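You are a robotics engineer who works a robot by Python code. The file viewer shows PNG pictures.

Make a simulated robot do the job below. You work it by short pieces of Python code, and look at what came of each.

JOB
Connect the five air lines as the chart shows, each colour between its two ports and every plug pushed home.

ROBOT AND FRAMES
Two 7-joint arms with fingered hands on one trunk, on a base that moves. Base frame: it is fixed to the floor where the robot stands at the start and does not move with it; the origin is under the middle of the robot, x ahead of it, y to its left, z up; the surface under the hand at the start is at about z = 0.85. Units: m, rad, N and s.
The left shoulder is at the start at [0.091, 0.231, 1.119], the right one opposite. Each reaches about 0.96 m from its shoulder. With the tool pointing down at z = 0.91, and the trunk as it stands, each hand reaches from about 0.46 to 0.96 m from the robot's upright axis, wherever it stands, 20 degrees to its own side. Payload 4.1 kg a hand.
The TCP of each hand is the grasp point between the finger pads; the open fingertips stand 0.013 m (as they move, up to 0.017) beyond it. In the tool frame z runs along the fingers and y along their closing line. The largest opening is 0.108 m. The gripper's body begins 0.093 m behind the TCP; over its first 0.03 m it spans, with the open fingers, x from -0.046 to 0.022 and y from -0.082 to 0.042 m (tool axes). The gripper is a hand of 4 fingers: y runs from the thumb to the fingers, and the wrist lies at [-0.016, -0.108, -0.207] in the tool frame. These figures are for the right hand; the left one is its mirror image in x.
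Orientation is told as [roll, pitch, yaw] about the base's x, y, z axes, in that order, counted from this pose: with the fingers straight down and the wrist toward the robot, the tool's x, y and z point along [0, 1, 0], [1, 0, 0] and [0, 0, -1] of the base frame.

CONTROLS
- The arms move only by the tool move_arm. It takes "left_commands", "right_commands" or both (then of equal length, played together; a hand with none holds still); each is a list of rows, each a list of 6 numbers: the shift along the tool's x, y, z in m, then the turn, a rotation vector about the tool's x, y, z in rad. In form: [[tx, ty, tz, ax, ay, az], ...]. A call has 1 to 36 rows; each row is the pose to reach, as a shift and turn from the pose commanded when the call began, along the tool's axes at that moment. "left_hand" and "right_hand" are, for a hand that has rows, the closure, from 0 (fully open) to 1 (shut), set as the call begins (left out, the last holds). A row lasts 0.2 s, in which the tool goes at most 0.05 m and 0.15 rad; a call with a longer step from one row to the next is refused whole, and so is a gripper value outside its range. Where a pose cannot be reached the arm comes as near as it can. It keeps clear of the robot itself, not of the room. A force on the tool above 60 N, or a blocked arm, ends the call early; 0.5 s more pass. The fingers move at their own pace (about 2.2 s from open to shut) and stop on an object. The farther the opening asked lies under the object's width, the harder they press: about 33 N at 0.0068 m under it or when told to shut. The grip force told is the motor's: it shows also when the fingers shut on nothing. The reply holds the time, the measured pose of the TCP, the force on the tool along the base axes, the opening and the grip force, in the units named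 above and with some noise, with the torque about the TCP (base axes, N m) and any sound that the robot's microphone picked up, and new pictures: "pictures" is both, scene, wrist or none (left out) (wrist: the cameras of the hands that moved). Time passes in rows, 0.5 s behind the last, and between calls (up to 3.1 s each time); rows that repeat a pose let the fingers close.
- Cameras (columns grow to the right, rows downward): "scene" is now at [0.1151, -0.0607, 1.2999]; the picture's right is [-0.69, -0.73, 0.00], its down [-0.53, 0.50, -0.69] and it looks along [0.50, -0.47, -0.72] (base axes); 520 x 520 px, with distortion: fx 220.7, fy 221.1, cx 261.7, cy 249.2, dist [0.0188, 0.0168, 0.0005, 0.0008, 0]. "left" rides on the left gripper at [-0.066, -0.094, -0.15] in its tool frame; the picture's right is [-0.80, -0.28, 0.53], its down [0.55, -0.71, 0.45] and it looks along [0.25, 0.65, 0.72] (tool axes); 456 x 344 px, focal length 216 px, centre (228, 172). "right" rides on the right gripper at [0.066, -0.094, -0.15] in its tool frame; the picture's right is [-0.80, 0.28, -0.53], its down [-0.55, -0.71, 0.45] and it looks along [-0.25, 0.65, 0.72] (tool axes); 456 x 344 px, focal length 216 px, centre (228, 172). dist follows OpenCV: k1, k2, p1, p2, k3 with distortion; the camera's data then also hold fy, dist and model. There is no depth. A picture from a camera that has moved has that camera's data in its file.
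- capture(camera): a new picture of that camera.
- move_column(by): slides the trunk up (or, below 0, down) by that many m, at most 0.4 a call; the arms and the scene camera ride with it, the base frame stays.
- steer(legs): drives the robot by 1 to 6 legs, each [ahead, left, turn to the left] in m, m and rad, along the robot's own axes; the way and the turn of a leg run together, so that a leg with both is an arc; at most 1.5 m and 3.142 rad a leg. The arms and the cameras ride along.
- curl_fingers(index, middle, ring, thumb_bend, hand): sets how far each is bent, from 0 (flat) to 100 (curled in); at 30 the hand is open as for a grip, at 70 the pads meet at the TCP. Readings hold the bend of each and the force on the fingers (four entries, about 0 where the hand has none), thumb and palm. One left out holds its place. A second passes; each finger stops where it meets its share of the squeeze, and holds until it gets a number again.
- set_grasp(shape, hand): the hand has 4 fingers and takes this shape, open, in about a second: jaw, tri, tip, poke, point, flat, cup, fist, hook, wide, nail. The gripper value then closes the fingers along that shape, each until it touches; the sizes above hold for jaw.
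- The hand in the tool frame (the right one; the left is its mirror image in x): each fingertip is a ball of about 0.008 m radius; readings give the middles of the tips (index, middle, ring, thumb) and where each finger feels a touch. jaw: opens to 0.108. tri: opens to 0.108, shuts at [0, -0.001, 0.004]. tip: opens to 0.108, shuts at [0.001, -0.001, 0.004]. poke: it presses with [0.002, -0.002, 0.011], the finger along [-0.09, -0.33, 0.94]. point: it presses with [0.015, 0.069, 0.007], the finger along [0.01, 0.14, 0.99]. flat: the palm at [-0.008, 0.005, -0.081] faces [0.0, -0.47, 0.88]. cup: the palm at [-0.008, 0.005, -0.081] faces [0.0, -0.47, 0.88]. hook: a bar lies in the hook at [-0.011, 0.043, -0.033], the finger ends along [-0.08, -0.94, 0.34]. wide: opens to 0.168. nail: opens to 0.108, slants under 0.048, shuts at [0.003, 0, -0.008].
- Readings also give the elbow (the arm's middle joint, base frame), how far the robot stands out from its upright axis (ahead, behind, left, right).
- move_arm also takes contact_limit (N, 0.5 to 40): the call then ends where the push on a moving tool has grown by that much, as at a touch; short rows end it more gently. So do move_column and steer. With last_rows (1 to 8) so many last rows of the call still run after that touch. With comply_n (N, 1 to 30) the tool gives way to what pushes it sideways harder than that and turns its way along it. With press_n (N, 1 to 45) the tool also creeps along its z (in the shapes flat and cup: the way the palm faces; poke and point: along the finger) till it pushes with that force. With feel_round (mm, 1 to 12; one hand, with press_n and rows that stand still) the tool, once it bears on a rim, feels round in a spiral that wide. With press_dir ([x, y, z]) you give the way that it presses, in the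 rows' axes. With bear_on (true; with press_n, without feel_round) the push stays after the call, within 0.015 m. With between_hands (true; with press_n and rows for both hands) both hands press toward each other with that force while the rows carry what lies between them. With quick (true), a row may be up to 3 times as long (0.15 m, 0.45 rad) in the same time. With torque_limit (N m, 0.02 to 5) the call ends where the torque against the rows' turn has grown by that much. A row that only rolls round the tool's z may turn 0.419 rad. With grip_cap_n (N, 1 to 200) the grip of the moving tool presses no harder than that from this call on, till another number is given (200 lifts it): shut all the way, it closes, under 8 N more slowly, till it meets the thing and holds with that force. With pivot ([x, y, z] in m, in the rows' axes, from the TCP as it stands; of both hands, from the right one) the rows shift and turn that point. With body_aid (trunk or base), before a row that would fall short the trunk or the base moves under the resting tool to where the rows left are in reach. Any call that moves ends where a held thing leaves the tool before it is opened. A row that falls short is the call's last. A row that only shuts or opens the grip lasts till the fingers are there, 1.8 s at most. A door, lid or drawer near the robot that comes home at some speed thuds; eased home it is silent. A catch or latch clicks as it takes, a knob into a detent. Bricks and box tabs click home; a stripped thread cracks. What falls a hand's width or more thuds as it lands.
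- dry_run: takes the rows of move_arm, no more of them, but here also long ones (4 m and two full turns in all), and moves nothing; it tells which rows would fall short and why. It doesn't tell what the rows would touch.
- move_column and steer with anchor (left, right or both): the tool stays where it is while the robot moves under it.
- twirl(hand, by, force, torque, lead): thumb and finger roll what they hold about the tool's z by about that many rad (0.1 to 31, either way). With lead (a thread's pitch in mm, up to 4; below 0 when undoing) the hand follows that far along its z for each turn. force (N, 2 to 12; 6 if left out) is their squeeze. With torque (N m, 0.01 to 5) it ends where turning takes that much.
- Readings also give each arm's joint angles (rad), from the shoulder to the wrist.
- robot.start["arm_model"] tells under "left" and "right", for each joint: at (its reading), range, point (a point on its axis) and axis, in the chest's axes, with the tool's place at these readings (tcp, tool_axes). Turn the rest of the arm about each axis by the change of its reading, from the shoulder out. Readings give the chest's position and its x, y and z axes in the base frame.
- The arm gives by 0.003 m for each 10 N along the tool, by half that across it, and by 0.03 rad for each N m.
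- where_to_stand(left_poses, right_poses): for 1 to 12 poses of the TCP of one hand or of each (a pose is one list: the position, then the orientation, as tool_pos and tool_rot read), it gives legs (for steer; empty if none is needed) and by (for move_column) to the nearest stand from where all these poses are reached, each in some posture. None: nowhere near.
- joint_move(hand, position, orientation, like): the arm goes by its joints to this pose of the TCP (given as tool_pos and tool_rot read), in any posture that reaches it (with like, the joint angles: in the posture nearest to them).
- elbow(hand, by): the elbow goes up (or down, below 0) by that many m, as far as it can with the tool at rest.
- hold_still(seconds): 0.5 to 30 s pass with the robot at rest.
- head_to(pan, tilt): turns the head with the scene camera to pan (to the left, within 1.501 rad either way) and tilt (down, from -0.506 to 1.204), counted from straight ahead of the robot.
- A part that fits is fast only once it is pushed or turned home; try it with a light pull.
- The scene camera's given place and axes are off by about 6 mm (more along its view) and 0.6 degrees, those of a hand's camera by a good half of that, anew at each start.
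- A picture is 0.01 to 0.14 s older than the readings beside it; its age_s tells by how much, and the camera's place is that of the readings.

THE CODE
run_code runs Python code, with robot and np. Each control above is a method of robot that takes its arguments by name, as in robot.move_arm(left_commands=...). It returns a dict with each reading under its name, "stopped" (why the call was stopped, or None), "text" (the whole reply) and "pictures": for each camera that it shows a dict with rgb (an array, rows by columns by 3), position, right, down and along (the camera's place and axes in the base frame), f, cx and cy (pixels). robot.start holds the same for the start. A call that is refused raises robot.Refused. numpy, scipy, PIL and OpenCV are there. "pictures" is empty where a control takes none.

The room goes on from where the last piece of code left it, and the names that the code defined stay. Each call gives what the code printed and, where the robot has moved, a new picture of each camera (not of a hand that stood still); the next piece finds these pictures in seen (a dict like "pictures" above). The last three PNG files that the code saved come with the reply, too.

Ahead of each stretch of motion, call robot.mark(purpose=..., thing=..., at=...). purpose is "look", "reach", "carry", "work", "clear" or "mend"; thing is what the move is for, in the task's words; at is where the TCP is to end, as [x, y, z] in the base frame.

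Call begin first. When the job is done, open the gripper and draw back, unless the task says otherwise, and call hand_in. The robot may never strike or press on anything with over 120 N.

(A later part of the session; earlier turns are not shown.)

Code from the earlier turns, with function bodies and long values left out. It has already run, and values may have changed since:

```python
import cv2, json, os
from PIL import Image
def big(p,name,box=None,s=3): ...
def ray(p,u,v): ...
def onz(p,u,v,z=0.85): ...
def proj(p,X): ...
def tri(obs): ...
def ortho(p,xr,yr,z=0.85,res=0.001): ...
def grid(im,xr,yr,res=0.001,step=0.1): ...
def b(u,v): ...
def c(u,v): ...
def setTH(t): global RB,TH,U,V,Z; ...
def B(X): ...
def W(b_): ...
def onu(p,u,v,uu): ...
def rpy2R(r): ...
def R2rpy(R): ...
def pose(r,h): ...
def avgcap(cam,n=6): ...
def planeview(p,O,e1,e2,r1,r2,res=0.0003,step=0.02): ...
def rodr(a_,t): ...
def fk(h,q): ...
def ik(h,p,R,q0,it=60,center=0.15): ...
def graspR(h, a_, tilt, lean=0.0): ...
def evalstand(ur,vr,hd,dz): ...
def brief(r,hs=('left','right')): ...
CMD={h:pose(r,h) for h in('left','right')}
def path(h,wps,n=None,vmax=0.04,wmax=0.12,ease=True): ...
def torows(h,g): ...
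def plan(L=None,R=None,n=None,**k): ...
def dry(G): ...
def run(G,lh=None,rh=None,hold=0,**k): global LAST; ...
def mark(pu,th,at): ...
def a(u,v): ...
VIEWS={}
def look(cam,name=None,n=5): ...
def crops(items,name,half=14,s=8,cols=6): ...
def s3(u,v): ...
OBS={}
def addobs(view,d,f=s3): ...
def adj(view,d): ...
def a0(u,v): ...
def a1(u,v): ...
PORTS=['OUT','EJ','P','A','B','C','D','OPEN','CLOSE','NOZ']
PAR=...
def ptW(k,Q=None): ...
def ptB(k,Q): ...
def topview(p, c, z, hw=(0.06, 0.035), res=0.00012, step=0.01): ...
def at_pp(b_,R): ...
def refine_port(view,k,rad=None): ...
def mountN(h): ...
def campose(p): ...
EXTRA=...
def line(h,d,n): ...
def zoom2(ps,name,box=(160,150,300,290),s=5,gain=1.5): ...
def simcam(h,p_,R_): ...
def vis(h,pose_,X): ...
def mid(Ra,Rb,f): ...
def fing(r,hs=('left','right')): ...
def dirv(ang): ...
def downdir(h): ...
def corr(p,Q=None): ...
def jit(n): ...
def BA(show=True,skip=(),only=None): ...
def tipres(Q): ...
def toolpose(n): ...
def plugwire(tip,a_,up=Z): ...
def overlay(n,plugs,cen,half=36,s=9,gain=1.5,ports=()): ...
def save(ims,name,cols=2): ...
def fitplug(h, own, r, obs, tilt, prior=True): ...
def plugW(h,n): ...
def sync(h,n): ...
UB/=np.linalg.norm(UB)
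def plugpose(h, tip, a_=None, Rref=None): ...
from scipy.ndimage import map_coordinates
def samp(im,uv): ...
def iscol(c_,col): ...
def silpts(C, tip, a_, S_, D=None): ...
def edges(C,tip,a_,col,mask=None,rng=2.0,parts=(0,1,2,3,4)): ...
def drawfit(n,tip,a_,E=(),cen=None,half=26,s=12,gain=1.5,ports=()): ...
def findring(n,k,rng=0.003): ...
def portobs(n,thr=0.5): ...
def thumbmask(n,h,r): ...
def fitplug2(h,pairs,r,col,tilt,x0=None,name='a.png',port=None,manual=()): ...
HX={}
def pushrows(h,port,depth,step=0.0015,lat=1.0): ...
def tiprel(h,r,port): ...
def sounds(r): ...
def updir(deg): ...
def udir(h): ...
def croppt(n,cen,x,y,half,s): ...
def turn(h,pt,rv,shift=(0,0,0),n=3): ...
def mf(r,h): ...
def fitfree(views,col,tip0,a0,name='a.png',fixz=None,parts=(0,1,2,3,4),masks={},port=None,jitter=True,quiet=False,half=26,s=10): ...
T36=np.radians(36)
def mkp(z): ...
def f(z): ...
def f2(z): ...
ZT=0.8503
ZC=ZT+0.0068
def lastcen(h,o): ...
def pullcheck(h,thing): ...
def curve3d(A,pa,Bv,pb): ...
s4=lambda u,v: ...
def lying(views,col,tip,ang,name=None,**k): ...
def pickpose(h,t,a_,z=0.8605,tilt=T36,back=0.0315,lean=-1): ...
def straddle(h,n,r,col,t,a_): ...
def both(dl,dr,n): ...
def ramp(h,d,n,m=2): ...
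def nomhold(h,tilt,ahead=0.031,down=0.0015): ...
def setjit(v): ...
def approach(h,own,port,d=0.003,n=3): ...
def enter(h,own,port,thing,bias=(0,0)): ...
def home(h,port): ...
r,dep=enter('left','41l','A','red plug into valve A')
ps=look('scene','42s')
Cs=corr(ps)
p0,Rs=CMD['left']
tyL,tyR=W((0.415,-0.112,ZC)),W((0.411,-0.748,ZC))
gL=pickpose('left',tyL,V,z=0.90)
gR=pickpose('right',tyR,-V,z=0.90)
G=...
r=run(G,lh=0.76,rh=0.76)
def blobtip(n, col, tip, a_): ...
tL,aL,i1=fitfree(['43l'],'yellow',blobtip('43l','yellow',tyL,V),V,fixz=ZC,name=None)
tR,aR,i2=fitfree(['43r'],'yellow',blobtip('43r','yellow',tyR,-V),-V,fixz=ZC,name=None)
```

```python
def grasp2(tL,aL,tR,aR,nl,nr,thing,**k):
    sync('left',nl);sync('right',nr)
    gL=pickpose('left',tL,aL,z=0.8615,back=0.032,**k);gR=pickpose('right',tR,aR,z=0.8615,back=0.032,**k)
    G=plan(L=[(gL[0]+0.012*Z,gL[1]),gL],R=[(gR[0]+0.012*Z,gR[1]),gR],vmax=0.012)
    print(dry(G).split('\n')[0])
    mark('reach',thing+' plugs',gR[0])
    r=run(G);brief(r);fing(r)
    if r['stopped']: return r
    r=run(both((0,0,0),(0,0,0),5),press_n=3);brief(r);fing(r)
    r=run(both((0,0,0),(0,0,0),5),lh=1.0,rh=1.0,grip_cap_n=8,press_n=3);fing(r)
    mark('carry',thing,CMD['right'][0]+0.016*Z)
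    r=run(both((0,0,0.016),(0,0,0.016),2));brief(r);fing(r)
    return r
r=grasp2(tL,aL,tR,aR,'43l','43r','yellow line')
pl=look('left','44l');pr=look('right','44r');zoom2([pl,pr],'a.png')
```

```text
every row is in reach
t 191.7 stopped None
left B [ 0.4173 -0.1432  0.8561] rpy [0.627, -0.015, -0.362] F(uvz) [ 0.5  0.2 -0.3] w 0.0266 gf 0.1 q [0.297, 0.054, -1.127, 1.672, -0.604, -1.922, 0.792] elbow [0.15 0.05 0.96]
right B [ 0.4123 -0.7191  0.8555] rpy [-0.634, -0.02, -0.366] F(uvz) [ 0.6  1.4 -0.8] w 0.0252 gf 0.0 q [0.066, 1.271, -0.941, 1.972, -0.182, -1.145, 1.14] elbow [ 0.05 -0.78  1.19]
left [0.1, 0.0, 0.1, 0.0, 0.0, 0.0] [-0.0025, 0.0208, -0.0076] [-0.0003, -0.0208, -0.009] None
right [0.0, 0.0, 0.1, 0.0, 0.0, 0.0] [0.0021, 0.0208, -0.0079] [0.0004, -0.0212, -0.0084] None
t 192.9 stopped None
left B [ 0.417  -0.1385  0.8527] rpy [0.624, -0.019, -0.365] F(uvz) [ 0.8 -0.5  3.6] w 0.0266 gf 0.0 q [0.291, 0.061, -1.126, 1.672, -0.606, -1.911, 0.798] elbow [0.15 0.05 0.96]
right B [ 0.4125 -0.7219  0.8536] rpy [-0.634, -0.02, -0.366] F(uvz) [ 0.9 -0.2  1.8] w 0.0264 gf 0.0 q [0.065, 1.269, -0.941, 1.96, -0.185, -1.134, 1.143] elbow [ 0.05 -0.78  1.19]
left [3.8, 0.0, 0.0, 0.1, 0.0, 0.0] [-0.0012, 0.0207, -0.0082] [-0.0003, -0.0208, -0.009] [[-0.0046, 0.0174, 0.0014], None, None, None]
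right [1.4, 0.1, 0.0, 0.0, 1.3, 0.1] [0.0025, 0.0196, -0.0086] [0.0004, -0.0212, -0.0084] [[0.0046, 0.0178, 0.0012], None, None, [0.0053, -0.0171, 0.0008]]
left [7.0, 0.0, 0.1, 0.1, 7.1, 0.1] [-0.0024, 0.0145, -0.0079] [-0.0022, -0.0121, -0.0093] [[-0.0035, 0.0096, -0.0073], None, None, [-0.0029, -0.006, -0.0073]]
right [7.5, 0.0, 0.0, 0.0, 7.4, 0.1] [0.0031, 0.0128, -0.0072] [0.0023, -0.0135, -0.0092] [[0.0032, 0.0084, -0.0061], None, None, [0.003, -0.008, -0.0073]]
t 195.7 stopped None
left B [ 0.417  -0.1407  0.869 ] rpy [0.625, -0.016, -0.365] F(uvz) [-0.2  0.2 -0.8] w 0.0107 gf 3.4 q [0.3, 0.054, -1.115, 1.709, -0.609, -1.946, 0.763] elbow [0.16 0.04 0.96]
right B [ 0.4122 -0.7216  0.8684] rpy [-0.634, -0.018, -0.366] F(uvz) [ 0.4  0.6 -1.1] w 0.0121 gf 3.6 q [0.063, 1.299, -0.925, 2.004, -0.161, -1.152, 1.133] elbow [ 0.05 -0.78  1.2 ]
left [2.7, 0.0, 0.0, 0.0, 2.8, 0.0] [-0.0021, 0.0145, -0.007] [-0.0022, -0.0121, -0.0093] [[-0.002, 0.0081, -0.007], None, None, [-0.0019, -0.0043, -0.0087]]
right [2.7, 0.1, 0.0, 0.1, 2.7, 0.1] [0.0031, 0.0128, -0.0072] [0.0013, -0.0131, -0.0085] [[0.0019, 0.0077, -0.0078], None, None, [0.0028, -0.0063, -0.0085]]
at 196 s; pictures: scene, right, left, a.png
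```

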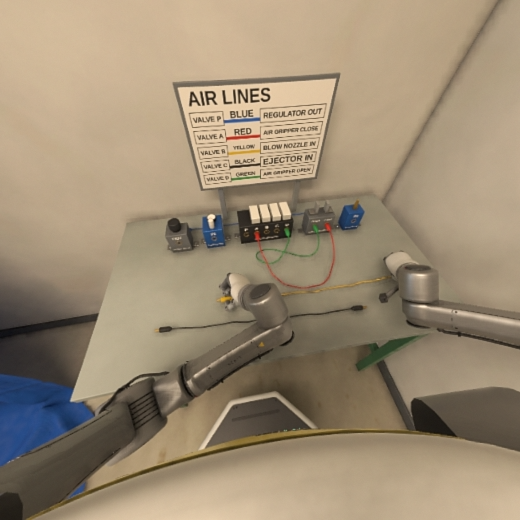

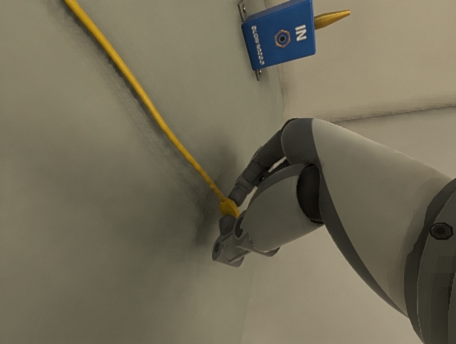

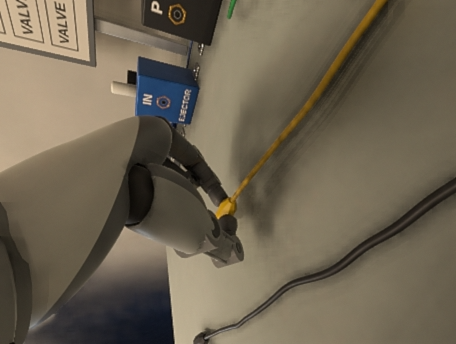

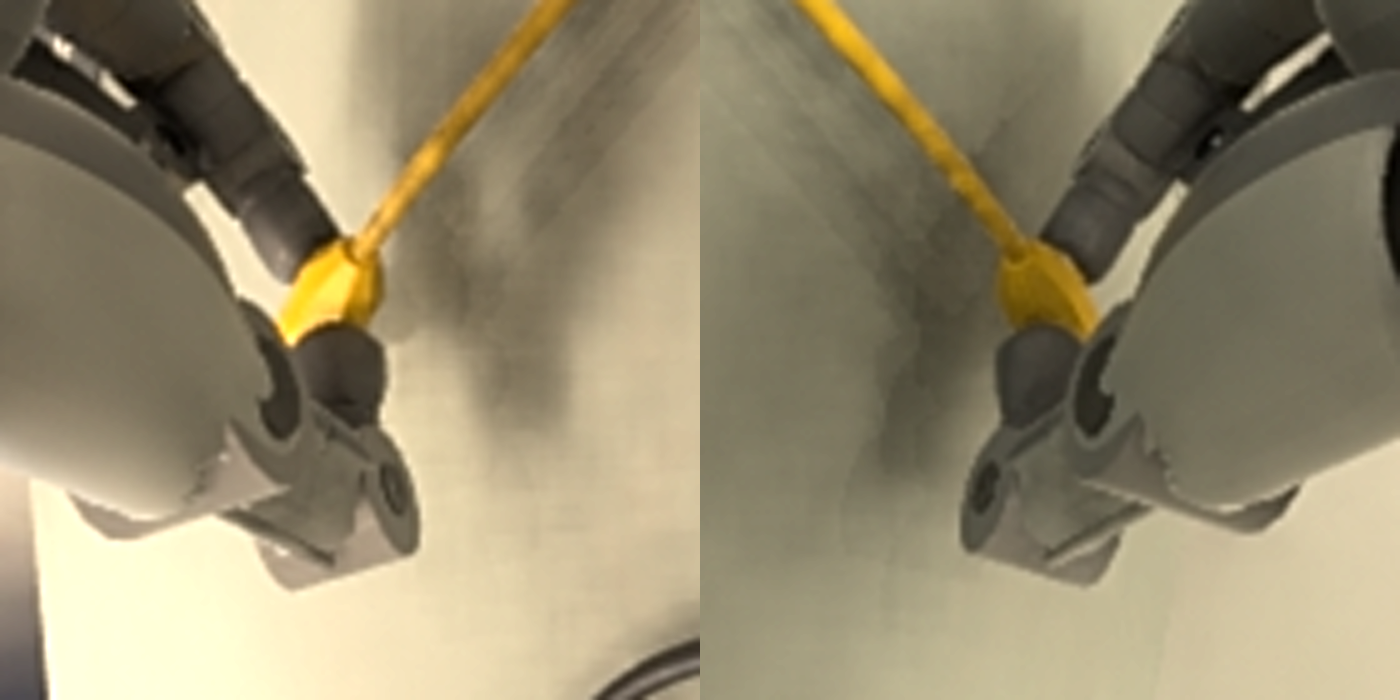

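```python
added=[]
for n in('43r','44r','35r','36r','43l','44l','37l','27l','34r','14r','15r','31l'):
    VIEWS[n]['name']=n
    for i in range(3):PAR[f'j{n}_{i}']=0.
    for k,uv,q in portobs(n,0.42):
        if k in('NOZ','EJ','OUT') or q>0.55: OBS[(n,k)]=uv;added.append((n,k,round(q,2)))
print(added)
keep=set(v for v,k in OBS)
JS={k:v for k,v in PAR.items() if k[0]=='j' and k[1:].split('_')[0] not in keep}
for k in JS:PAR.pop(k)
EXTRA[1]=lambda Q:[(Q['zt']-0.8515)/0.0012]
EXTRA[3]=lambda Q:[(Q[k+'_z']-0.8572)/0.0007 for k in('gLtip','gRtip','rLtip','rRtip','gLrear','gRrear')]
old={k:B(ptW(k)) for k in PORTS}
BA(only=('43r','44r','43l','35r','37l','31l'))
print({k:((B(ptW(k))-old[k])*1000).round(1).tolist() for k in PORTS})
C=corr(VIEWS['43r']);print('corner',B(onz(C,276,109,ZT)),B(onz(C,240,270,ZT)),B(onz(C,220,340,ZT)),B(onu(C,456,104,0.85)))
big(VIEWS['43r'],'a.png',s=2)
```

```text
[('43r', 'NOZ', 0.59), ('44r', 'NOZ', 0.62), ('35r', 'A', 0.8), ('35r', 'B', 0.76), ('35r', 'C', 0.7), ('36r', 'A', 0.79), ('36r', 'B', 0.74), ('36r', 'C', 0.69), ('43l', 'EJ', 0.52), ('43l', 'P', 0.67), ('44l', 'EJ', 0.54), ('44l', 'P', 0.69), ('37l', 'P', 0.74), ('37l', 'A', 0.68), ('37l', 'B', 0.62), ('37l', 'C', 0.58), ('27l', 'A', 0.83), ('34r', 'CLOSE', 0.69), ('14r', 'CLOSE', 0.79), ('15r', 'CLOSE', 0.78), ('31l', 'B', 0.8), ('31l', 'C', 0.67)]
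dth=3.6±1.9 uf=652.1±0.5 zt=853.0±0.6 zp=901.8±0.5 OUT=7.9±0.7 EJ=-117.3±0.5 P=-236.6±0.4 pitch=38.1±0.1 OPEN=-499.6±0.4 CLOSE=-547.5±0.4 NOZ=-658.0±0.6 left0=1.7±0.6 left1=-1.3±0.7 left2=-1.6±0.6 left3=-5.1±2.5 left4=-0.1±1.5 left5=5.3±1.2 left6=-0.9±2.0 right0=0.4±0.6 right1=-1.5±0.6 right2=-6.2±0.7 right3=1.6±1.8 right4=-8.7±1.4 right5=-1.9±1.2 right6=0.5±1.8 rgdu=0.2±0.5 rgdz=-0.1±0.4 ejdu=-0.2±0.5 ejdz=0.2±0.3 grdu=0.1±0.5 grdz=-0.1±0.3 nzdu=-0.3±0.6 nzdz=0.0±0.4 vdu=0.2±0.4 vdz=-0.0±0.3
43r rms 0.05 jit [-0.  -0.2  0.1] {}
44r rms 0.11 jit [-0.1 -0.3 -0.5] {}
35r rms 0.19 jit [-0.2  0.7  0.3] {}
43l rms 0.06 jit [-0.1 -0.1 -0.2] {}
37l rms 0.06 jit [0.3 0.5 0.1] {}
31l rms 0.13 jit [-0.1 -0.4 -0.6] {}
{'OUT': [0.1, -0.5, 0.5], 'EJ': [-0.1, -0.5, 0.5], 'P': [-0.1, -0.4, 0.7], 'A': [-0.1, -0.2, 0.7], 'B': [-0.1, -0.0, 0.7], 'C': [-0.1, 0.1, 0.7], 'D': [-0.1, 0.3, 0.7], 'OPEN': [-0.0, 0.1, 0.6], 'CLOSE': [0.0, 0.1, 0.6], 'NOZ': [-0.2, 0.8, 1.0]}
corner [ 0.845  -0.8584  0.8503] [ 0.4234 -0.8785  0.8503] [ 0.338  -0.8699  0.8503] [ 0.85   -0.9228  1.2206]
at 196 s; pictures: a.png
```

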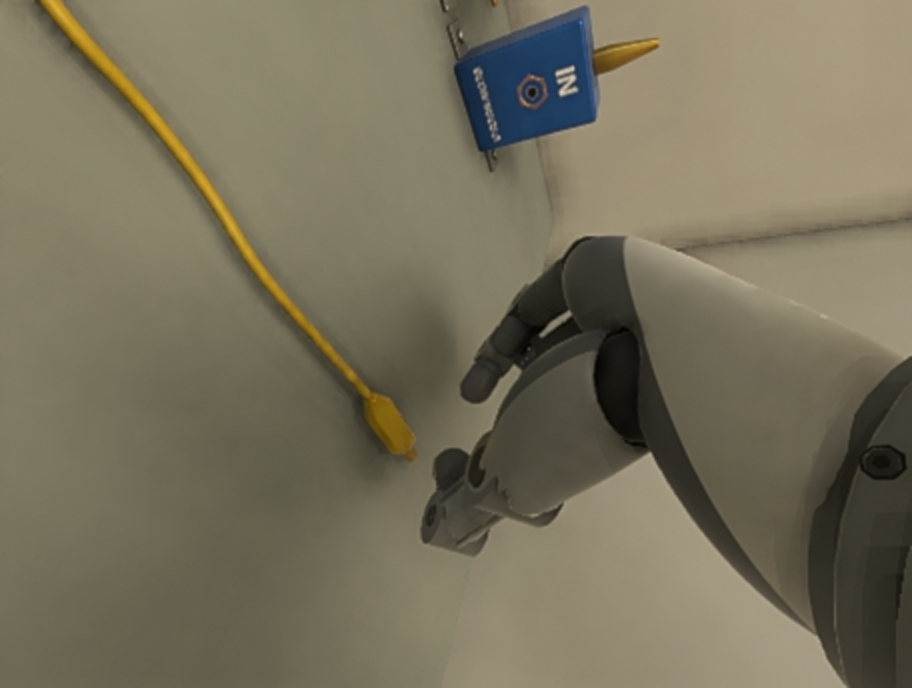

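```python
for h in('left','right'):nomhold(h,T36,0.0325,0.0022)
sync('left','44l');sync('right','44r')
RRi=graspR('right',UB,T36,np.radians(5));RLi=graspR('left',UB,T36)
gR=plugpose('right',ptW('NOZ')-0.009*UB,Rref=RRi)
R0l,R0r=CMD['left'][1],CMD['right'][1]
G=plan(R=[at_pp((0.425,-0.70,0.91),mid(R0r,RRi,0.12)),at_pp((0.53,-0.665,0.935),mid(R0r,RRi,0.7)),gR],
       L=[at_pp((0.43,-0.17,0.925),mid(R0l,RLi,0.15)),at_pp((0.52,-0.29,0.97),mid(R0l,RLi,0.7)),at_pp((0.602,-0.375,0.975),RLi)],vmax=0.032,wmax=0.1)
print(len(G['left']),dry(G).split('\n')[0],max(np.linalg.norm(a_[0]-b_[0]) for a_,b_ in zip(G['left'],G['right'])))
mark('carry','yellow line to blow nozzle IN',gR[0])
r=run(G,lh=1.0,rh=1.0,grip_cap_n=20);brief(r);fing(r);print(r['stands out'])
pl=look('left','45l',10);pr=look('right','45r',8)
fitplug2('right',[('45r','45l')],r,'yellow',T36,x0=HX['right'],port='NOZ')
X=ptW('NOZ')
save([np.clip(planeview(corr(VIEWS[n]),X,-V,-Z,(-0.035,0.04),(-0.045,0.055),0.00017,0.01)*1.5,0,255).astype(np.uint8) for n in('45r','44r','2r')],'b.png',3)
```

```text
17 every row is in reach 0.5697547063346752
t 200.2 stopped None
left B [ 0.6075 -0.3745  0.9674] rpy [0.626, 0.002, -1.916] F(uvz) [0.2 0.2 0. ] w 0.0095 gf 9.6 q [0.922, 0.168, -1.133, 1.538, 0.435, -0.925, -0.251] elbow [0.35 0.04 1.1 ]
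right B [ 0.6182 -0.6602  0.8993] rpy [-0.628, 0.083, 1.22] F(uvz) [ 0.2  0.2 -0.2] w 0.0103 gf 9.4 q [0.827, 1.262, -1.538, 1.199, -0.155, 0.588, 0.367] elbow [ 0.22 -0.75  1.26]
left [7.7, 0.0, 0.0, 0.1, 7.5, 0.0] [-0.003, 0.0132, -0.0072] [-0.0023, -0.0115, -0.0091] [[-0.0028, 0.0087, -0.0072], None, None, [-0.0017, -0.0049, -0.0068]]
right [8.0, 0.1, 0.1, 0.1, 8.0, 0.0] [0.0024, 0.0133, -0.0077] [0.0024, -0.0122, -0.0089] [[0.0015, 0.0088, -0.0083], None, None, [0.0005, -0.0065, -0.0087]]
[0.685, 0.289, 0.311, 0.657]
right ahead,y,down [32.8  0.8  2.3] yaw,pitchdown [-1.4 -1.3] ± [1.8 1.3] tipB [ 0.645  -0.6605  0.9023] aB [ 0.999 -0.024  0.024]
{'45r': ([0.3, 0.0, 0.2], []), '45l': ([-0.7, -0.6, -0.3], ['B', 'C'])}
tip - port (u,v,z mm) [-8.1 -2.5  0.4]
at 200 s; pictures: scene, right, left, a.png, b.png
```

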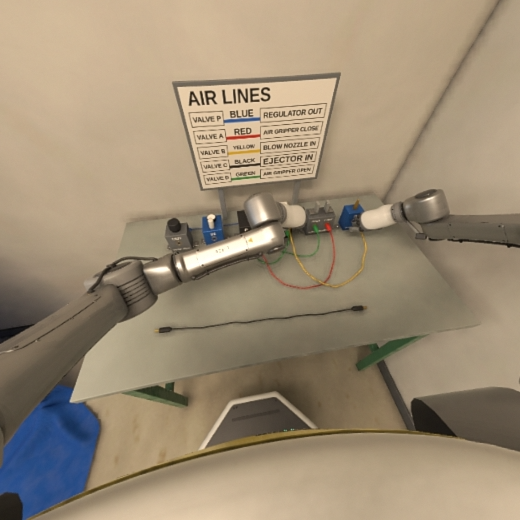

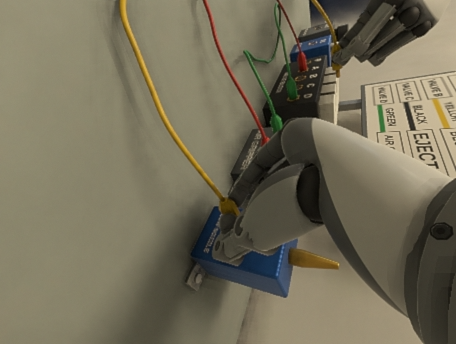

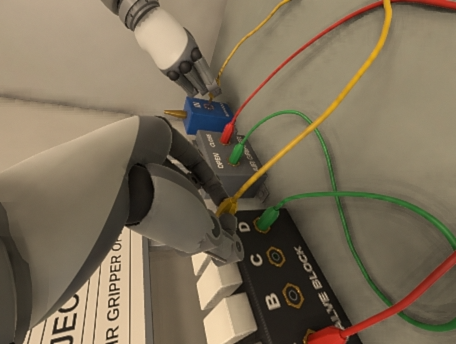

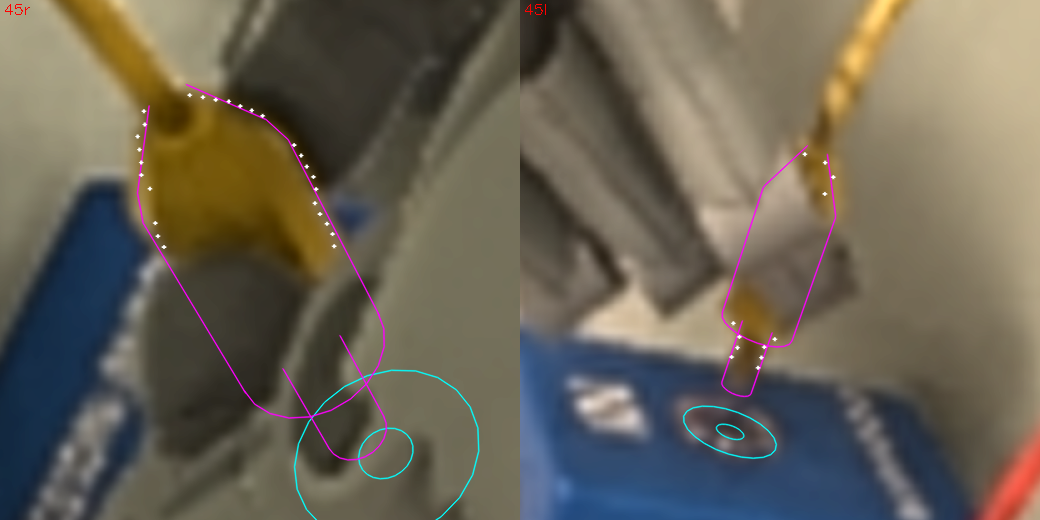

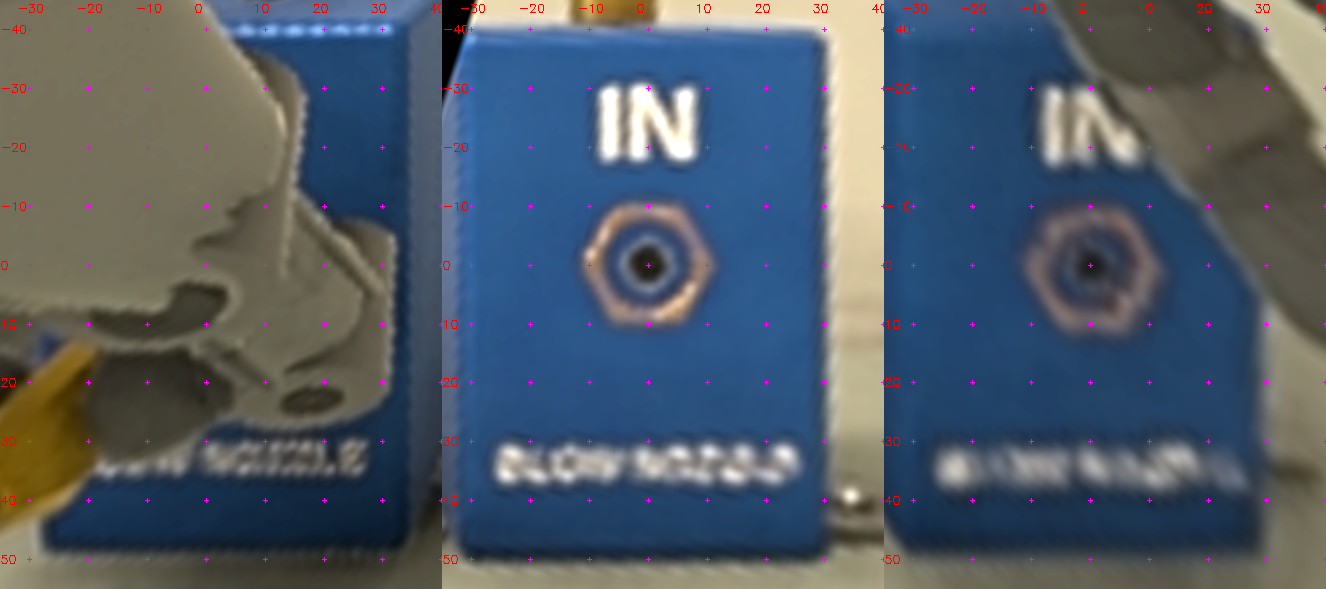

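```python
def patch(n,X,hw,res=0.0002):
    C=corr(VIEWS[n]);A2,A1=np.meshgrid(np.arange(-hw[1],hw[1]+1e-9,res),np.arange(-hw[0],hw[0]+1e-9,res),indexing='ij')
    uv=proj(C,X+A1.reshape(-1,1)*V+A2.reshape(-1,1)*Z).reshape(*A1.shape,2).astype(np.float32)
    return cv2.remap(C['rgb'].astype(np.float32).mean(2),uv[...,0].copy(),uv[...,1].copy(),cv2.INTER_CUBIC)
XO={}
def labelobs(n,ref,X,hw,key,rng=0.003):
    VIEWS[n]['name']=n
    T=patch(ref,X,hw);I=patch(n,X,(hw[0]+rng,hw[1]+rng))
    cc=cv2.matchTemplate(cv2.GaussianBlur(I,(0,0),3),cv2.GaussianBlur(T,(0,0),2),cv2.TM_CCOEFF_NORMED);i,j=np.unravel_index(cc.argmax(),cc.shape);m=(cc.shape[0]-1)/2
    PAR[key+'_u'],PAR[key+'_v'],PAR[key+'_z']=B(X)
    uv=proj(corr(VIEWS[n]),X+(j-m)*0.0002*V+(i-m)*0.0002*Z)[0]
    print(n,key,round(float(cc.max()),2),(j-m)*0.2,(i-m)*0.2)
    XO.setdefault(n,{})[key]=uv
def ringobs(n,k):
    o=findring(n,k);print(n,k,round(o[1],2),o[2]);XO.setdefault(n,{})[k]=o[0]
_portobs=portobs
def portobs(n,thr=0.5):
    o=_portobs(n,thr);ks=[x[0] for x in o]
    return o+[(k,uv,1) for k,uv in XO.get(n,{}).items() if k not in ks]
Xt=ptW('NOZ')-0.016*V-0.0355*Z
labelobs('45r','44r',Xt,(0.013,0.005),'lbN');ringobs('45l','NOZ')
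fitplug2('right',[('45r','45l')],r,'yellow',T36,x0=HX['right'],port='NOZ',name=None)
r=approach('right','45r','NOZ')
pl=look('left','46l',10);pr=look('right','46r',8)
labelobs('46r','44r',Xt,(0.013,0.005),'lbN');VIEWS['46l']['name']='46l'
fitplug2('right',[('45r','45l'),('46r','46l')],r,'yellow',T36,x0=HX['right'],port='NOZ')
```

```text
45r lbN 0.9 -1.8 1.0
45l NOZ 0.19 [-3.  0.]
right ahead,y,down [33.4  1.   2.5] yaw,pitchdown [-2.3 -2.1] ± [1.7 1.2] tipB [ 0.6449 -0.6595  0.9023] aB [ 0.999 -0.037  0.039]
{'45r': ([-0.3, 1.3, -0.1], ['lbN']), '45l': ([-0.1, -0.7, -0.8], ['B', 'C', 'NOZ'])}
tip - port (u,v,z mm) [-8.2 -1.5  0.5]
t 202.1 stopped None
right B [ 0.6249 -0.6596  0.9   ] rpy [-0.592, 0.083, 1.26] F(uvz) [-0.4  0.4  0.3] w 0.0102 gf 9.3 q [0.876, 1.237, -1.585, 1.131, -0.176, 0.67, 0.396] elbow [ 0.23 -0.75  1.26]
right [7.4, 0.0, 0.0, 0.1, 7.3, 0.1] [0.0024, 0.0133, -0.0077] [0.0024, -0.0122, -0.0089] [[0.0021, 0.0076, -0.0077], None, None, [0.0026, -0.0052, -0.0083]]
46r lbN 0.92 -1.0 1.2000000000000002
right ahead,y,down [33.1  0.7  2.6] yaw,pitchdown [-2.4 -1.9] ± [1.2 0.8] tipB [ 0.6492 -0.6579  0.903 ] aB [ 1.    -0.004  0.002]
{'45r': ([-0.3, 1.4, -0.2], ['lbN']), '45l': ([-0.2, -0.7, -0.8], ['B', 'C', 'NOZ']), '46r': ([-0.7, 0.5, -0.3], ['lbN']), '46l': ([-0.4, -0.6, -0.7], ['B', 'C'])}
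tip - port (u,v,z mm) [-3.9  0.1  1.1]
at 202 s; pictures: scene, right, a.png
```

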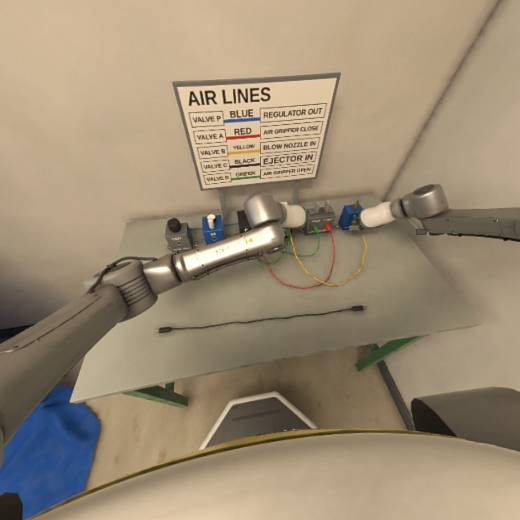

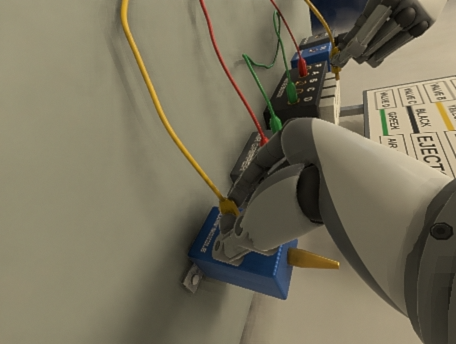

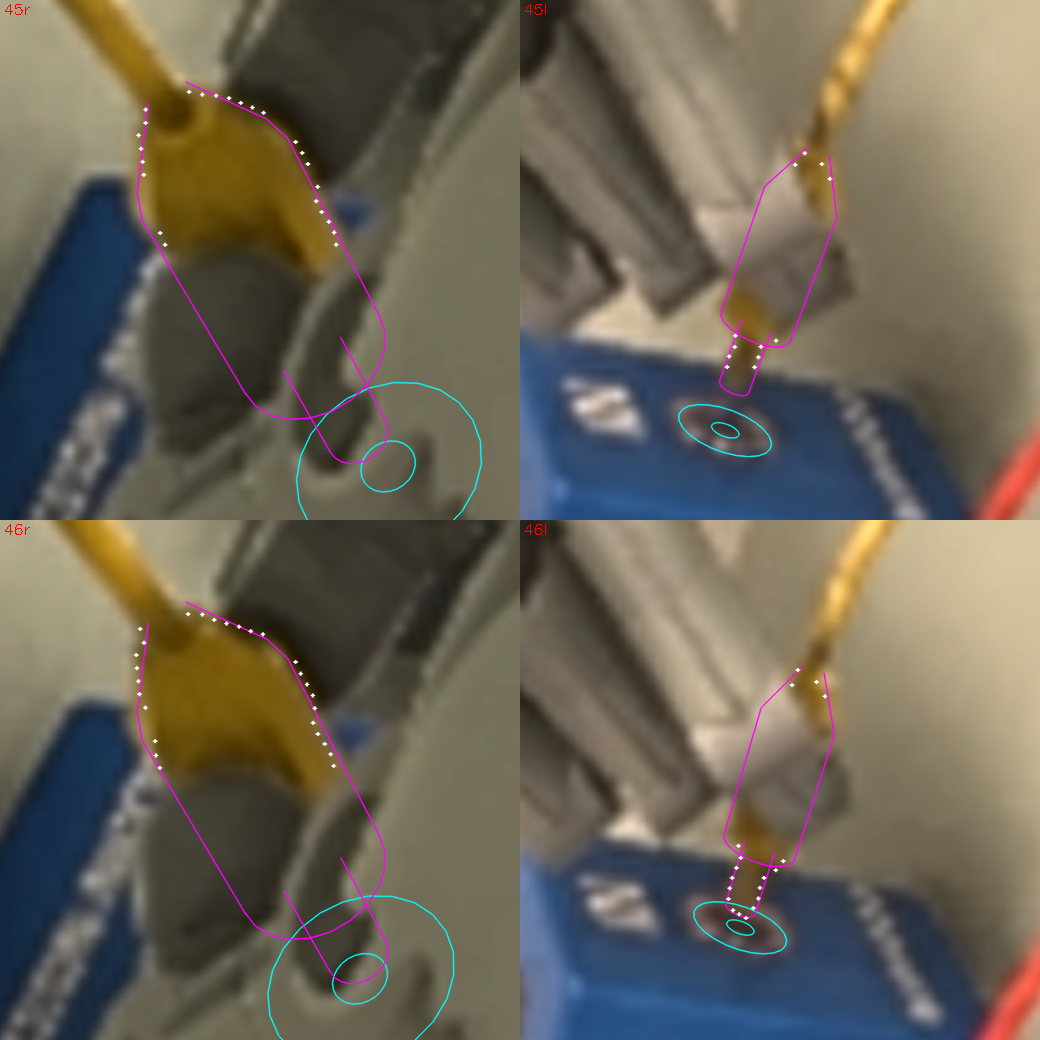

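```python
r,dep=enter('right','46r','NOZ','yellow plug into blow nozzle IN',bias=(0.0002,0.0002))
if dep>0.003:
    r,ok=home('right','NOZ')
    if ok: r=pullcheck('right','yellow plug in blow nozzle IN')
pl=look('left','47l',8);pr=look('right','47r')
fitplug2('right',[('47r','47l')],r,'yellow',T36,x0=HX['right'],port='NOZ')
```

```text
t 204.4 stopped stopped in row 9 (right hand): the force on the tool changed by as much as was asked; the commanded pose now lies on the row's line, as far along as the tool got
right B [ 0.6336 -0.6601  0.8994] rpy [-0.594, 0.081, 1.256] F(uvz) [ 1.8 -2.1  0.2] w 0.0095 gf 19.1 q [0.887, 1.211, -1.59, 1.086, -0.173, 0.688, 0.401] elbow [ 0.24 -0.74  1.26]
right [14.5, 0.1, 0.1, 0.0, 16.7, 0.0] [0.003, 0.0125, -0.0088] [0.0024, -0.0122, -0.0089] [[0.0034, 0.0075, -0.0083], None, None, [-0.001, -0.0054, -0.0051]]
depth mm 4.8 []
t 206.3 stopped None
right B [ 0.6412 -0.66    0.8978] rpy [-0.591, 0.082, 1.259] F(uvz) [-12.5  -2.7  -0.1] w 0.0109 gf 32.8 q [0.902, 1.18, -1.6, 1.03, -0.173, 0.716, 0.412] elbow [ 0.25 -0.73  1.25]
right [29.1, 0.0, 0.0, 0.0, 31.4, 0.0] [0.003, 0.0125, -0.0088] [0.002, -0.0119, -0.0095] [[0.0013, 0.0072, -0.006], None, None, [-0.0007, -0.006, -0.0056]]
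[-12.7  -2.4   0.7] [14.4 -0.9 -1.2] ['heard: snap']
pull [ 8.4 -1.6  0.7] [ 3.9 -1.7  0.8] [] None [ 0.6422 -0.6595  0.8998]
right ahead,y,down [33.7  0.1  3.6] yaw,pitchdown [-0.1 -1.7] ± [1.9 1.6] tipB [ 0.667  -0.6584  0.9015] aB [ 0.999  0.033 -0.003]
{'47r': ([-0.1, 0.1, -0.3], []), '47l': ([-0.6, -0.6, -0.4], ['B', 'C'])}
tip - port (u,v,z mm) [13.9 -0.5 -0.3]
at 208 s; pictures: scene, right, a.png
```

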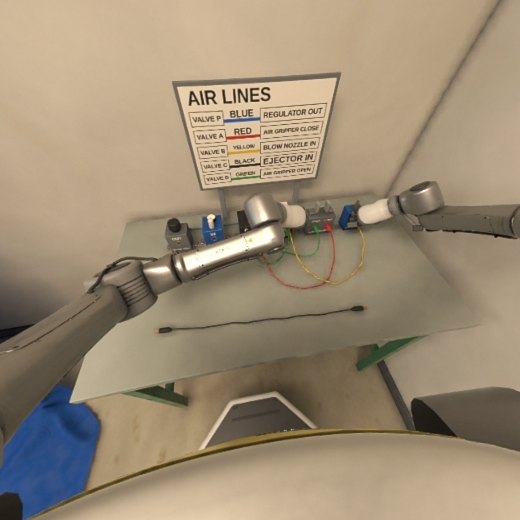

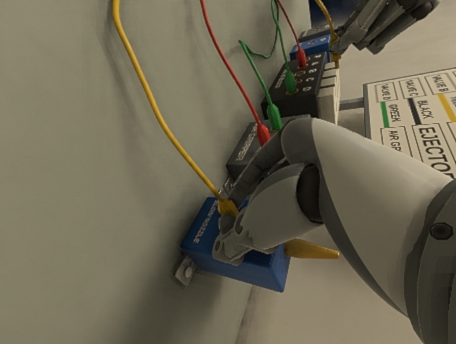

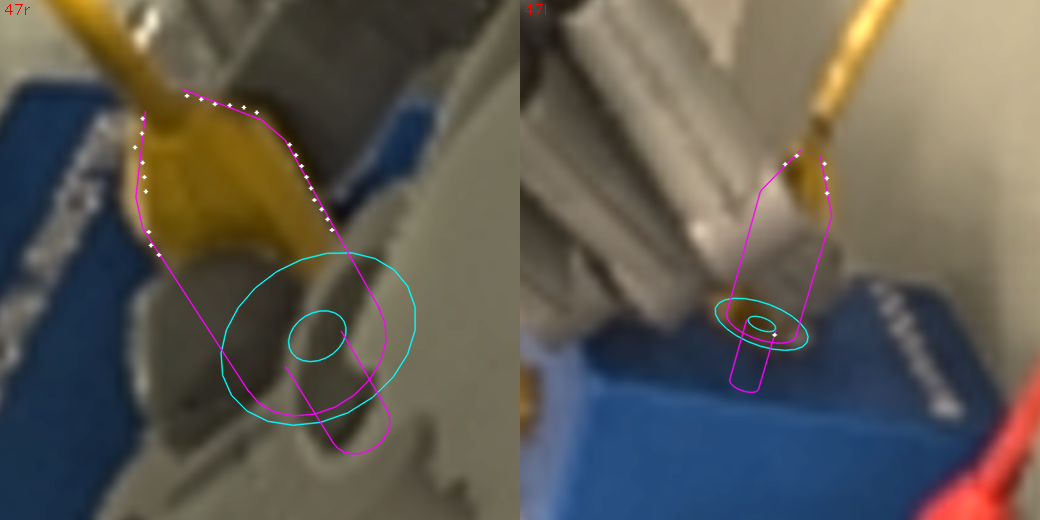

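```python
fitplug2('left',[('45l','45r'),('46l','46r'),('47l','47r')],r,'yellow',T36,x0=HX['left'],name=None)
sync('left','47l');CMD['right']=pose(r,'right');p0,Rs=CMD['right']
mark('clear','yellow plug in blow nozzle IN',p0+W((-0.012,0,0.035)))
r=run({'right':[(p0,Rs)]*2},rh=0.78)
gL=plugpose('left',ptW('B')-0.008*UB,Rref=graspR('left',UB,T36,np.radians(9)))
G=plan(R=[(p0+W((-0.014,0,0.035)),Rs),at_pp((0.595,-0.565,0.965),graspR('right',UB,np.radians(33)))],
       L=[(gL[0]+W((-0.006,-0.012,0.04)),gL[1]),(gL[0]+W((-0.002,-0.001,0.012)),gL[1]),gL],vmax=0.018)
mark('carry','yellow line to valve B',gL[0])
r=run(G);brief(r);fing(r,['left'])
pl=look('left','48l',8);pr=look('right','48r',10)
fitplug2('left',[('47l','47r'),('48l','48r')],r,'yellow',T36,x0=HX['left'],port='B')
```

```text
left ahead,y,down [32.9  0.1  1.9] yaw,pitchdown [ 1. -2.] ± [0.9 0.4] tipB [ 0.6336 -0.3776  0.9705] aB [ 0.999 -0.013  0.035]
{'45l': ([-0.2, -0.6, -0.7], ['B', 'C', 'NOZ']), '45r': ([-0.3, 1.3, -0.2], ['lbN']), '46l': ([-0.3, -0.6, -0.4], ['B', 'C']), '46r': ([-0.6, 0.7, -1.0], ['lbN']), '47l': ([-0.2, -0.7, -0.6], ['B', 'C']), '47r': ([-1.2, -0.1, -0.9], [])}
t 213.8 stopped None
left B [ 0.6168 -0.3096  0.9004] rpy [0.592, 0.152, -1.902] F(uvz) [ 0.3 -0.2  0. ] w 0.0101 gf 9.6 q [0.888, 0.237, -1.19, 1.492, 0.482, -0.939, -0.323] elbow [0.35 0.07 1.09]
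right B [ 0.594  -0.5644  0.9567] rpy [-0.577, 0.007, 1.225] F(uvz) [-0.4 -0.8  0.5] w 0.0257 gf 0.1 q [0.946, 1.358, -1.583, 1.529, -0.274, 0.44, 0.632] elbow [ 0.21 -0.76  1.3 ]
left [7.9, 0.1, 0.1, 0.0, 7.7, 0.0] [-0.0013, 0.0143, -0.0089] [-0.0023, -0.0115, -0.0091] [[-0.0021, 0.0088, -0.0084], None, None, [-0.0024, -0.0056, -0.0068]]
left ahead,y,down [33.5  0.5  3.6] yaw,pitchdown [ 2.  -1.3] ± [1.4 0.6] tipB [ 0.644  -0.3141  0.9014] aB [ 1.    -0.015 -0.02 ]
{'47l': ([-0.6, -0.6, -0.3], ['B', 'C']), '47r': ([-0.4, -0.0, -1.5], []), '48l': ([0.4, -0.4, -0.0], ['P']), '48r': ([-0.3, 0.2, 0.2], [])}
tip - port (u,v,z mm) [-8.3 -1.3 -0.4]
at 214 s; pictures: scene, right, left, a.png
```

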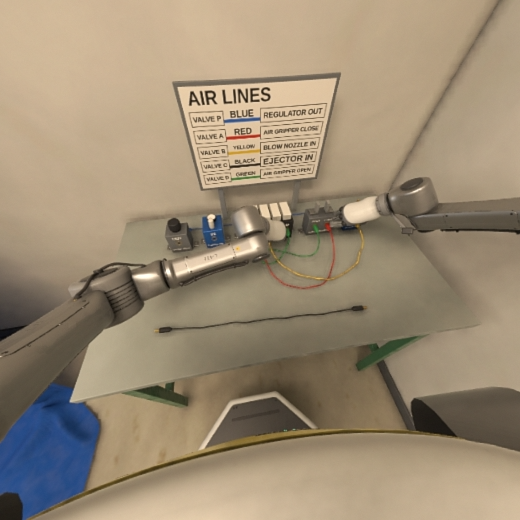

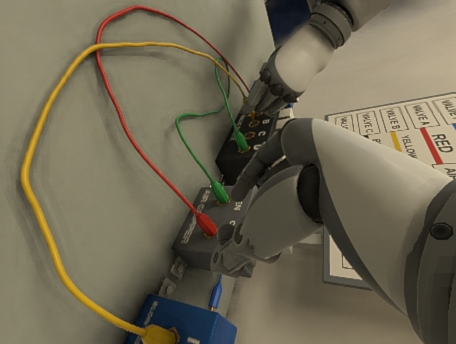

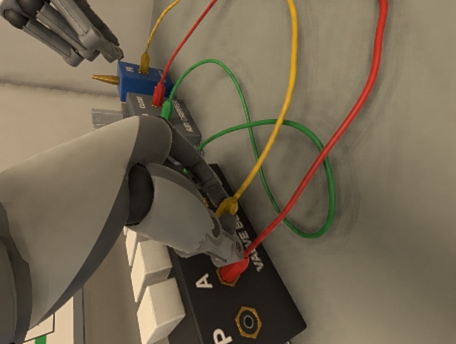

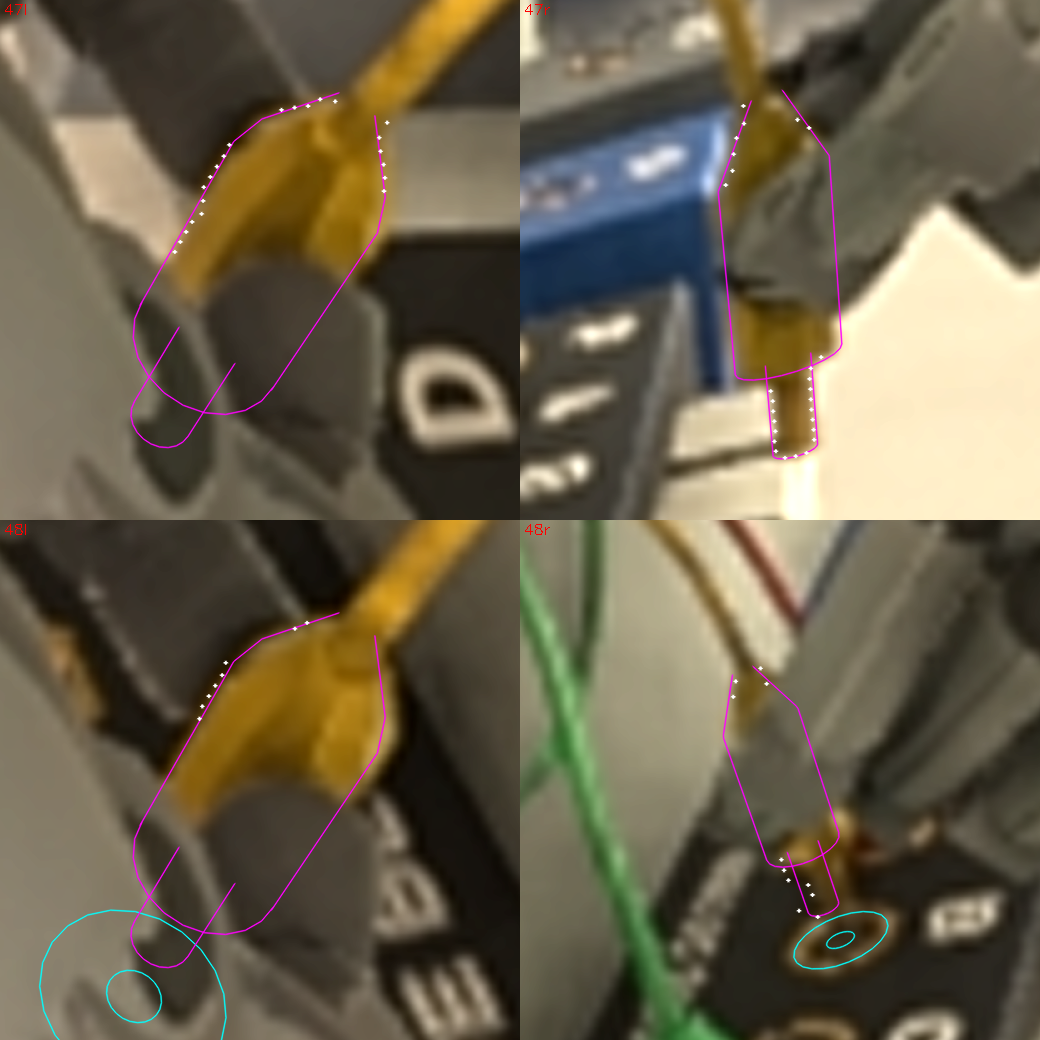

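```python
_iscol=iscol
def iscol(c_,col):
    o=_iscol(c_,col)
    if col=='yellow': o=o&(c_[...,0]>55)
    if col=='pin': o=o&(c_[...,0]>42)
    return o
rr=dict(r);rr['left_fingertips']=[[-0.0025,0.0137,-0.0077],None,None,[-0.0023,-0.0115,-0.0091]];rr['left_fingertips'][1]=rr['left_fingertips'][2]=[0,0,0]
fitplug2('left',[('45l','45r'),('46l','46r'),('47l','47r'),('48l','48r')],rr,'yellow',T36,x0=[0.033,0,0.002,0.02,-0.03],port='B',name=None)
r=approach('left','48l','B')
pl=look('left','49l',8);pr=look('right','49r',10)
fitplug2('left',[('46l','46r'),('47l','47r'),('48l','48r'),('49l','49r')],rr,'yellow',T36,x0=HX['left'],port='B',name=None)
def final(h,n,port,refs):
    o=n+h[0];w=n+('r' if h=='left' else 'l');t,a_=plugW(h,o)
    save([drawfit(o,t,a_,ports=[port]+refs,half=45,s=7),drawfit(w,t,a_,ports=[port]+refs,half=21,s=15,cen=t-0.012*a_,gain=2.2)],'a.png')
final('left','49','B',['C'])
```

```text
left ahead,y,down [32.8 -0.1  2.4] yaw,pitchdown [ 1.2 -2.4] ± [0.7 0.3] tipB [ 0.643  -0.3129  0.9028] aB [ 1.    -0.003  0.   ]
{'45l': ([-0.3, -0.6, -0.6], ['B', 'C', 'NOZ']), '45r': ([-0.3, 1.3, -0.3], ['lbN']), '46l': ([-0.2, -0.6, -0.4], ['B', 'C']), '46r': ([-0.7, 0.7, -1.0], ['lbN']), '47l': ([-0.2, -0.7, -0.6], ['B', 'C']), '47r': ([-1.3, -0.1, -1.0], []), '48l': ([0.3, -0.4, 0.1], ['P']), '48r': ([-0.4, 0.0, -0.3], [])}
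tip - port (u,v,z mm) [-9.3 -0.   1. ]
t 214.9 stopped None
left B [ 0.6243 -0.3101  0.8999] rpy [0.6, 0.158, -1.896] F(uvz) [1.  0.2 0. ] w 0.0101 gf 8.8 q [0.897, 0.229, -1.19, 1.464, 0.48, -0.929, -0.326] elbow [0.35 0.07 1.1 ]
left [7.9, 0.0, 0.0, 0.0, 7.8, 0.0] [-0.0013, 0.0143, -0.0089] [-0.0023, -0.0115, -0.0091] [[-0.0012, 0.0094, -0.008], None, None, [-0.0022, -0.0056, -0.0068]]
left ahead,y,down [33.2  0.4  2.8] yaw,pitchdown [ 1.8 -2.7] ± [0.7 0.4] tipB [ 0.65   -0.3136  0.902 ] aB [ 1.    -0.008  0.01 ]
{'46l': ([-0.5, -0.5, -0.2], ['B', 'C']), '46r': ([-0.5, 0.7, -1.1], ['lbN']), '47l': ([-0.3, -0.6, -0.5], ['B', 'C']), '47r': ([-1.0, -0.1, -1.2], []), '48l': ([0.1, -0.4, 0.2], ['P']), '48r': ([-0.4, -0.1, -0.7], []), '49l': ([0.5, -0.6, -0.1], ['P']), '49r': ([-0.6, 0.2, -0.1], [])}
tip - port (u,v,z mm) [-2.3 -0.8  0.2]
at 215 s; pictures: scene, left, a.png
```

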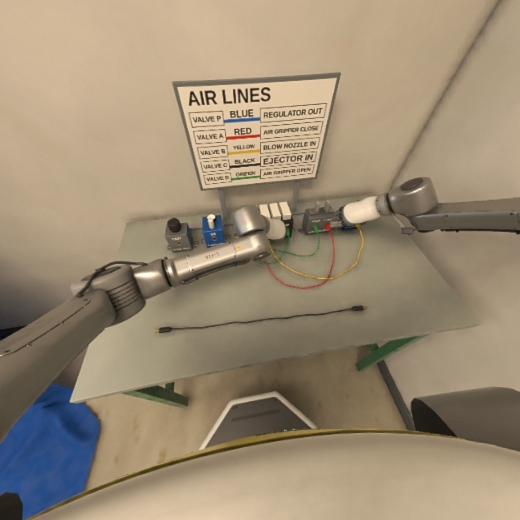

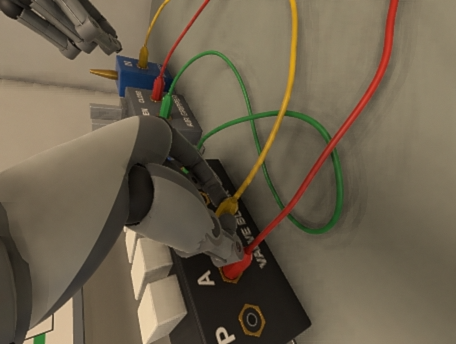

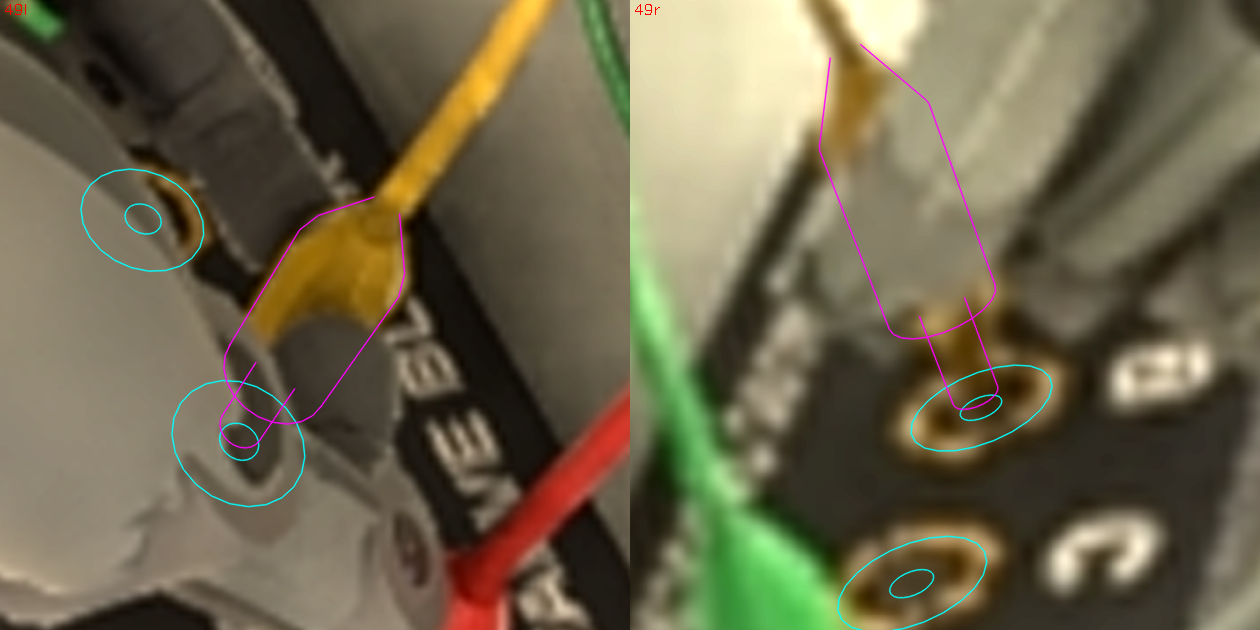

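```python
r,dep=enter('left','49l','B','yellow plug into valve B',bias=(-0.0002,0))
if dep>0.003:
    r,ok=home('left','B')
    if ok: r=pullcheck('left','yellow plug in valve B')
pl=look('left','50l');pr=look('right','50r');ps=look('scene','50s')
for n in('50l','50r','50s'):VIEWS[n]['name']=n
def benchview(n,name,ur=(0.2,0.88),vr=(-0.9,0.28)):
    im=planeview(corr(VIEWS[n]),W((0,0,ZC)),-V,-U,(-vr[1],-vr[0]),(-ur[1],-ur[0]),0.001,0.1);Image.fromarray(im).save(name)
benchview('50s','a.png')
```

```text
t 217.0 stopped stopped in row 8 (left hand): the force on the tool changed by as much as was asked; the commanded pose now lies on the row's line, as far along as the tool got
left B [ 0.6324 -0.3109  0.8992] rpy [0.6, 0.158, -1.896] F(uvz) [ 1.3 -0.4 -0.8] w 0.0099 gf 20.1 q [0.908, 0.225, -1.189, 1.438, 0.496, -0.915, -0.34] elbow [0.35 0.07 1.1 ]
left [16.4, 0.0, 0.0, 0.1, 15.3, 0.0] [-0.0023, 0.0134, -0.0089] [-0.0023, -0.0115, -0.0091] [[-0.0006, 0.0091, -0.0061], None, None, [-0.0011, -0.0044, -0.0056]]
depth mm 5.7 []
t 218.9 stopped None
left B [ 0.6405 -0.3115  0.8995] rpy [0.6, 0.157, -1.896] F(uvz) [-16.2   2.2   0.3] w 0.0115 gf 32.7 q [0.925, 0.216, -1.185, 1.395, 0.527, -0.89, -0.363] elbow [0.36 0.06 1.11]
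left [29.0, 0.0, 1.1, 0.1, 31.1, 0.0] [-0.004, 0.0138, -0.0074] [-0.0015, -0.0108, -0.0096] [[-0.0019, 0.0073, -0.0062], None, [0.0353, 0.0184, -0.0311], [0.001, -0.0048, -0.0048]]
[-12.1   1.9   0.5] [14.5 -1.1  0.7] ['heard: snap']
pull [ 6.  -0.4  1.1] [ 2.9 -0.7  0.9] [] None [ 0.6393 -0.3093  0.8996]
at 220 s; pictures: scene, left, a.png
```

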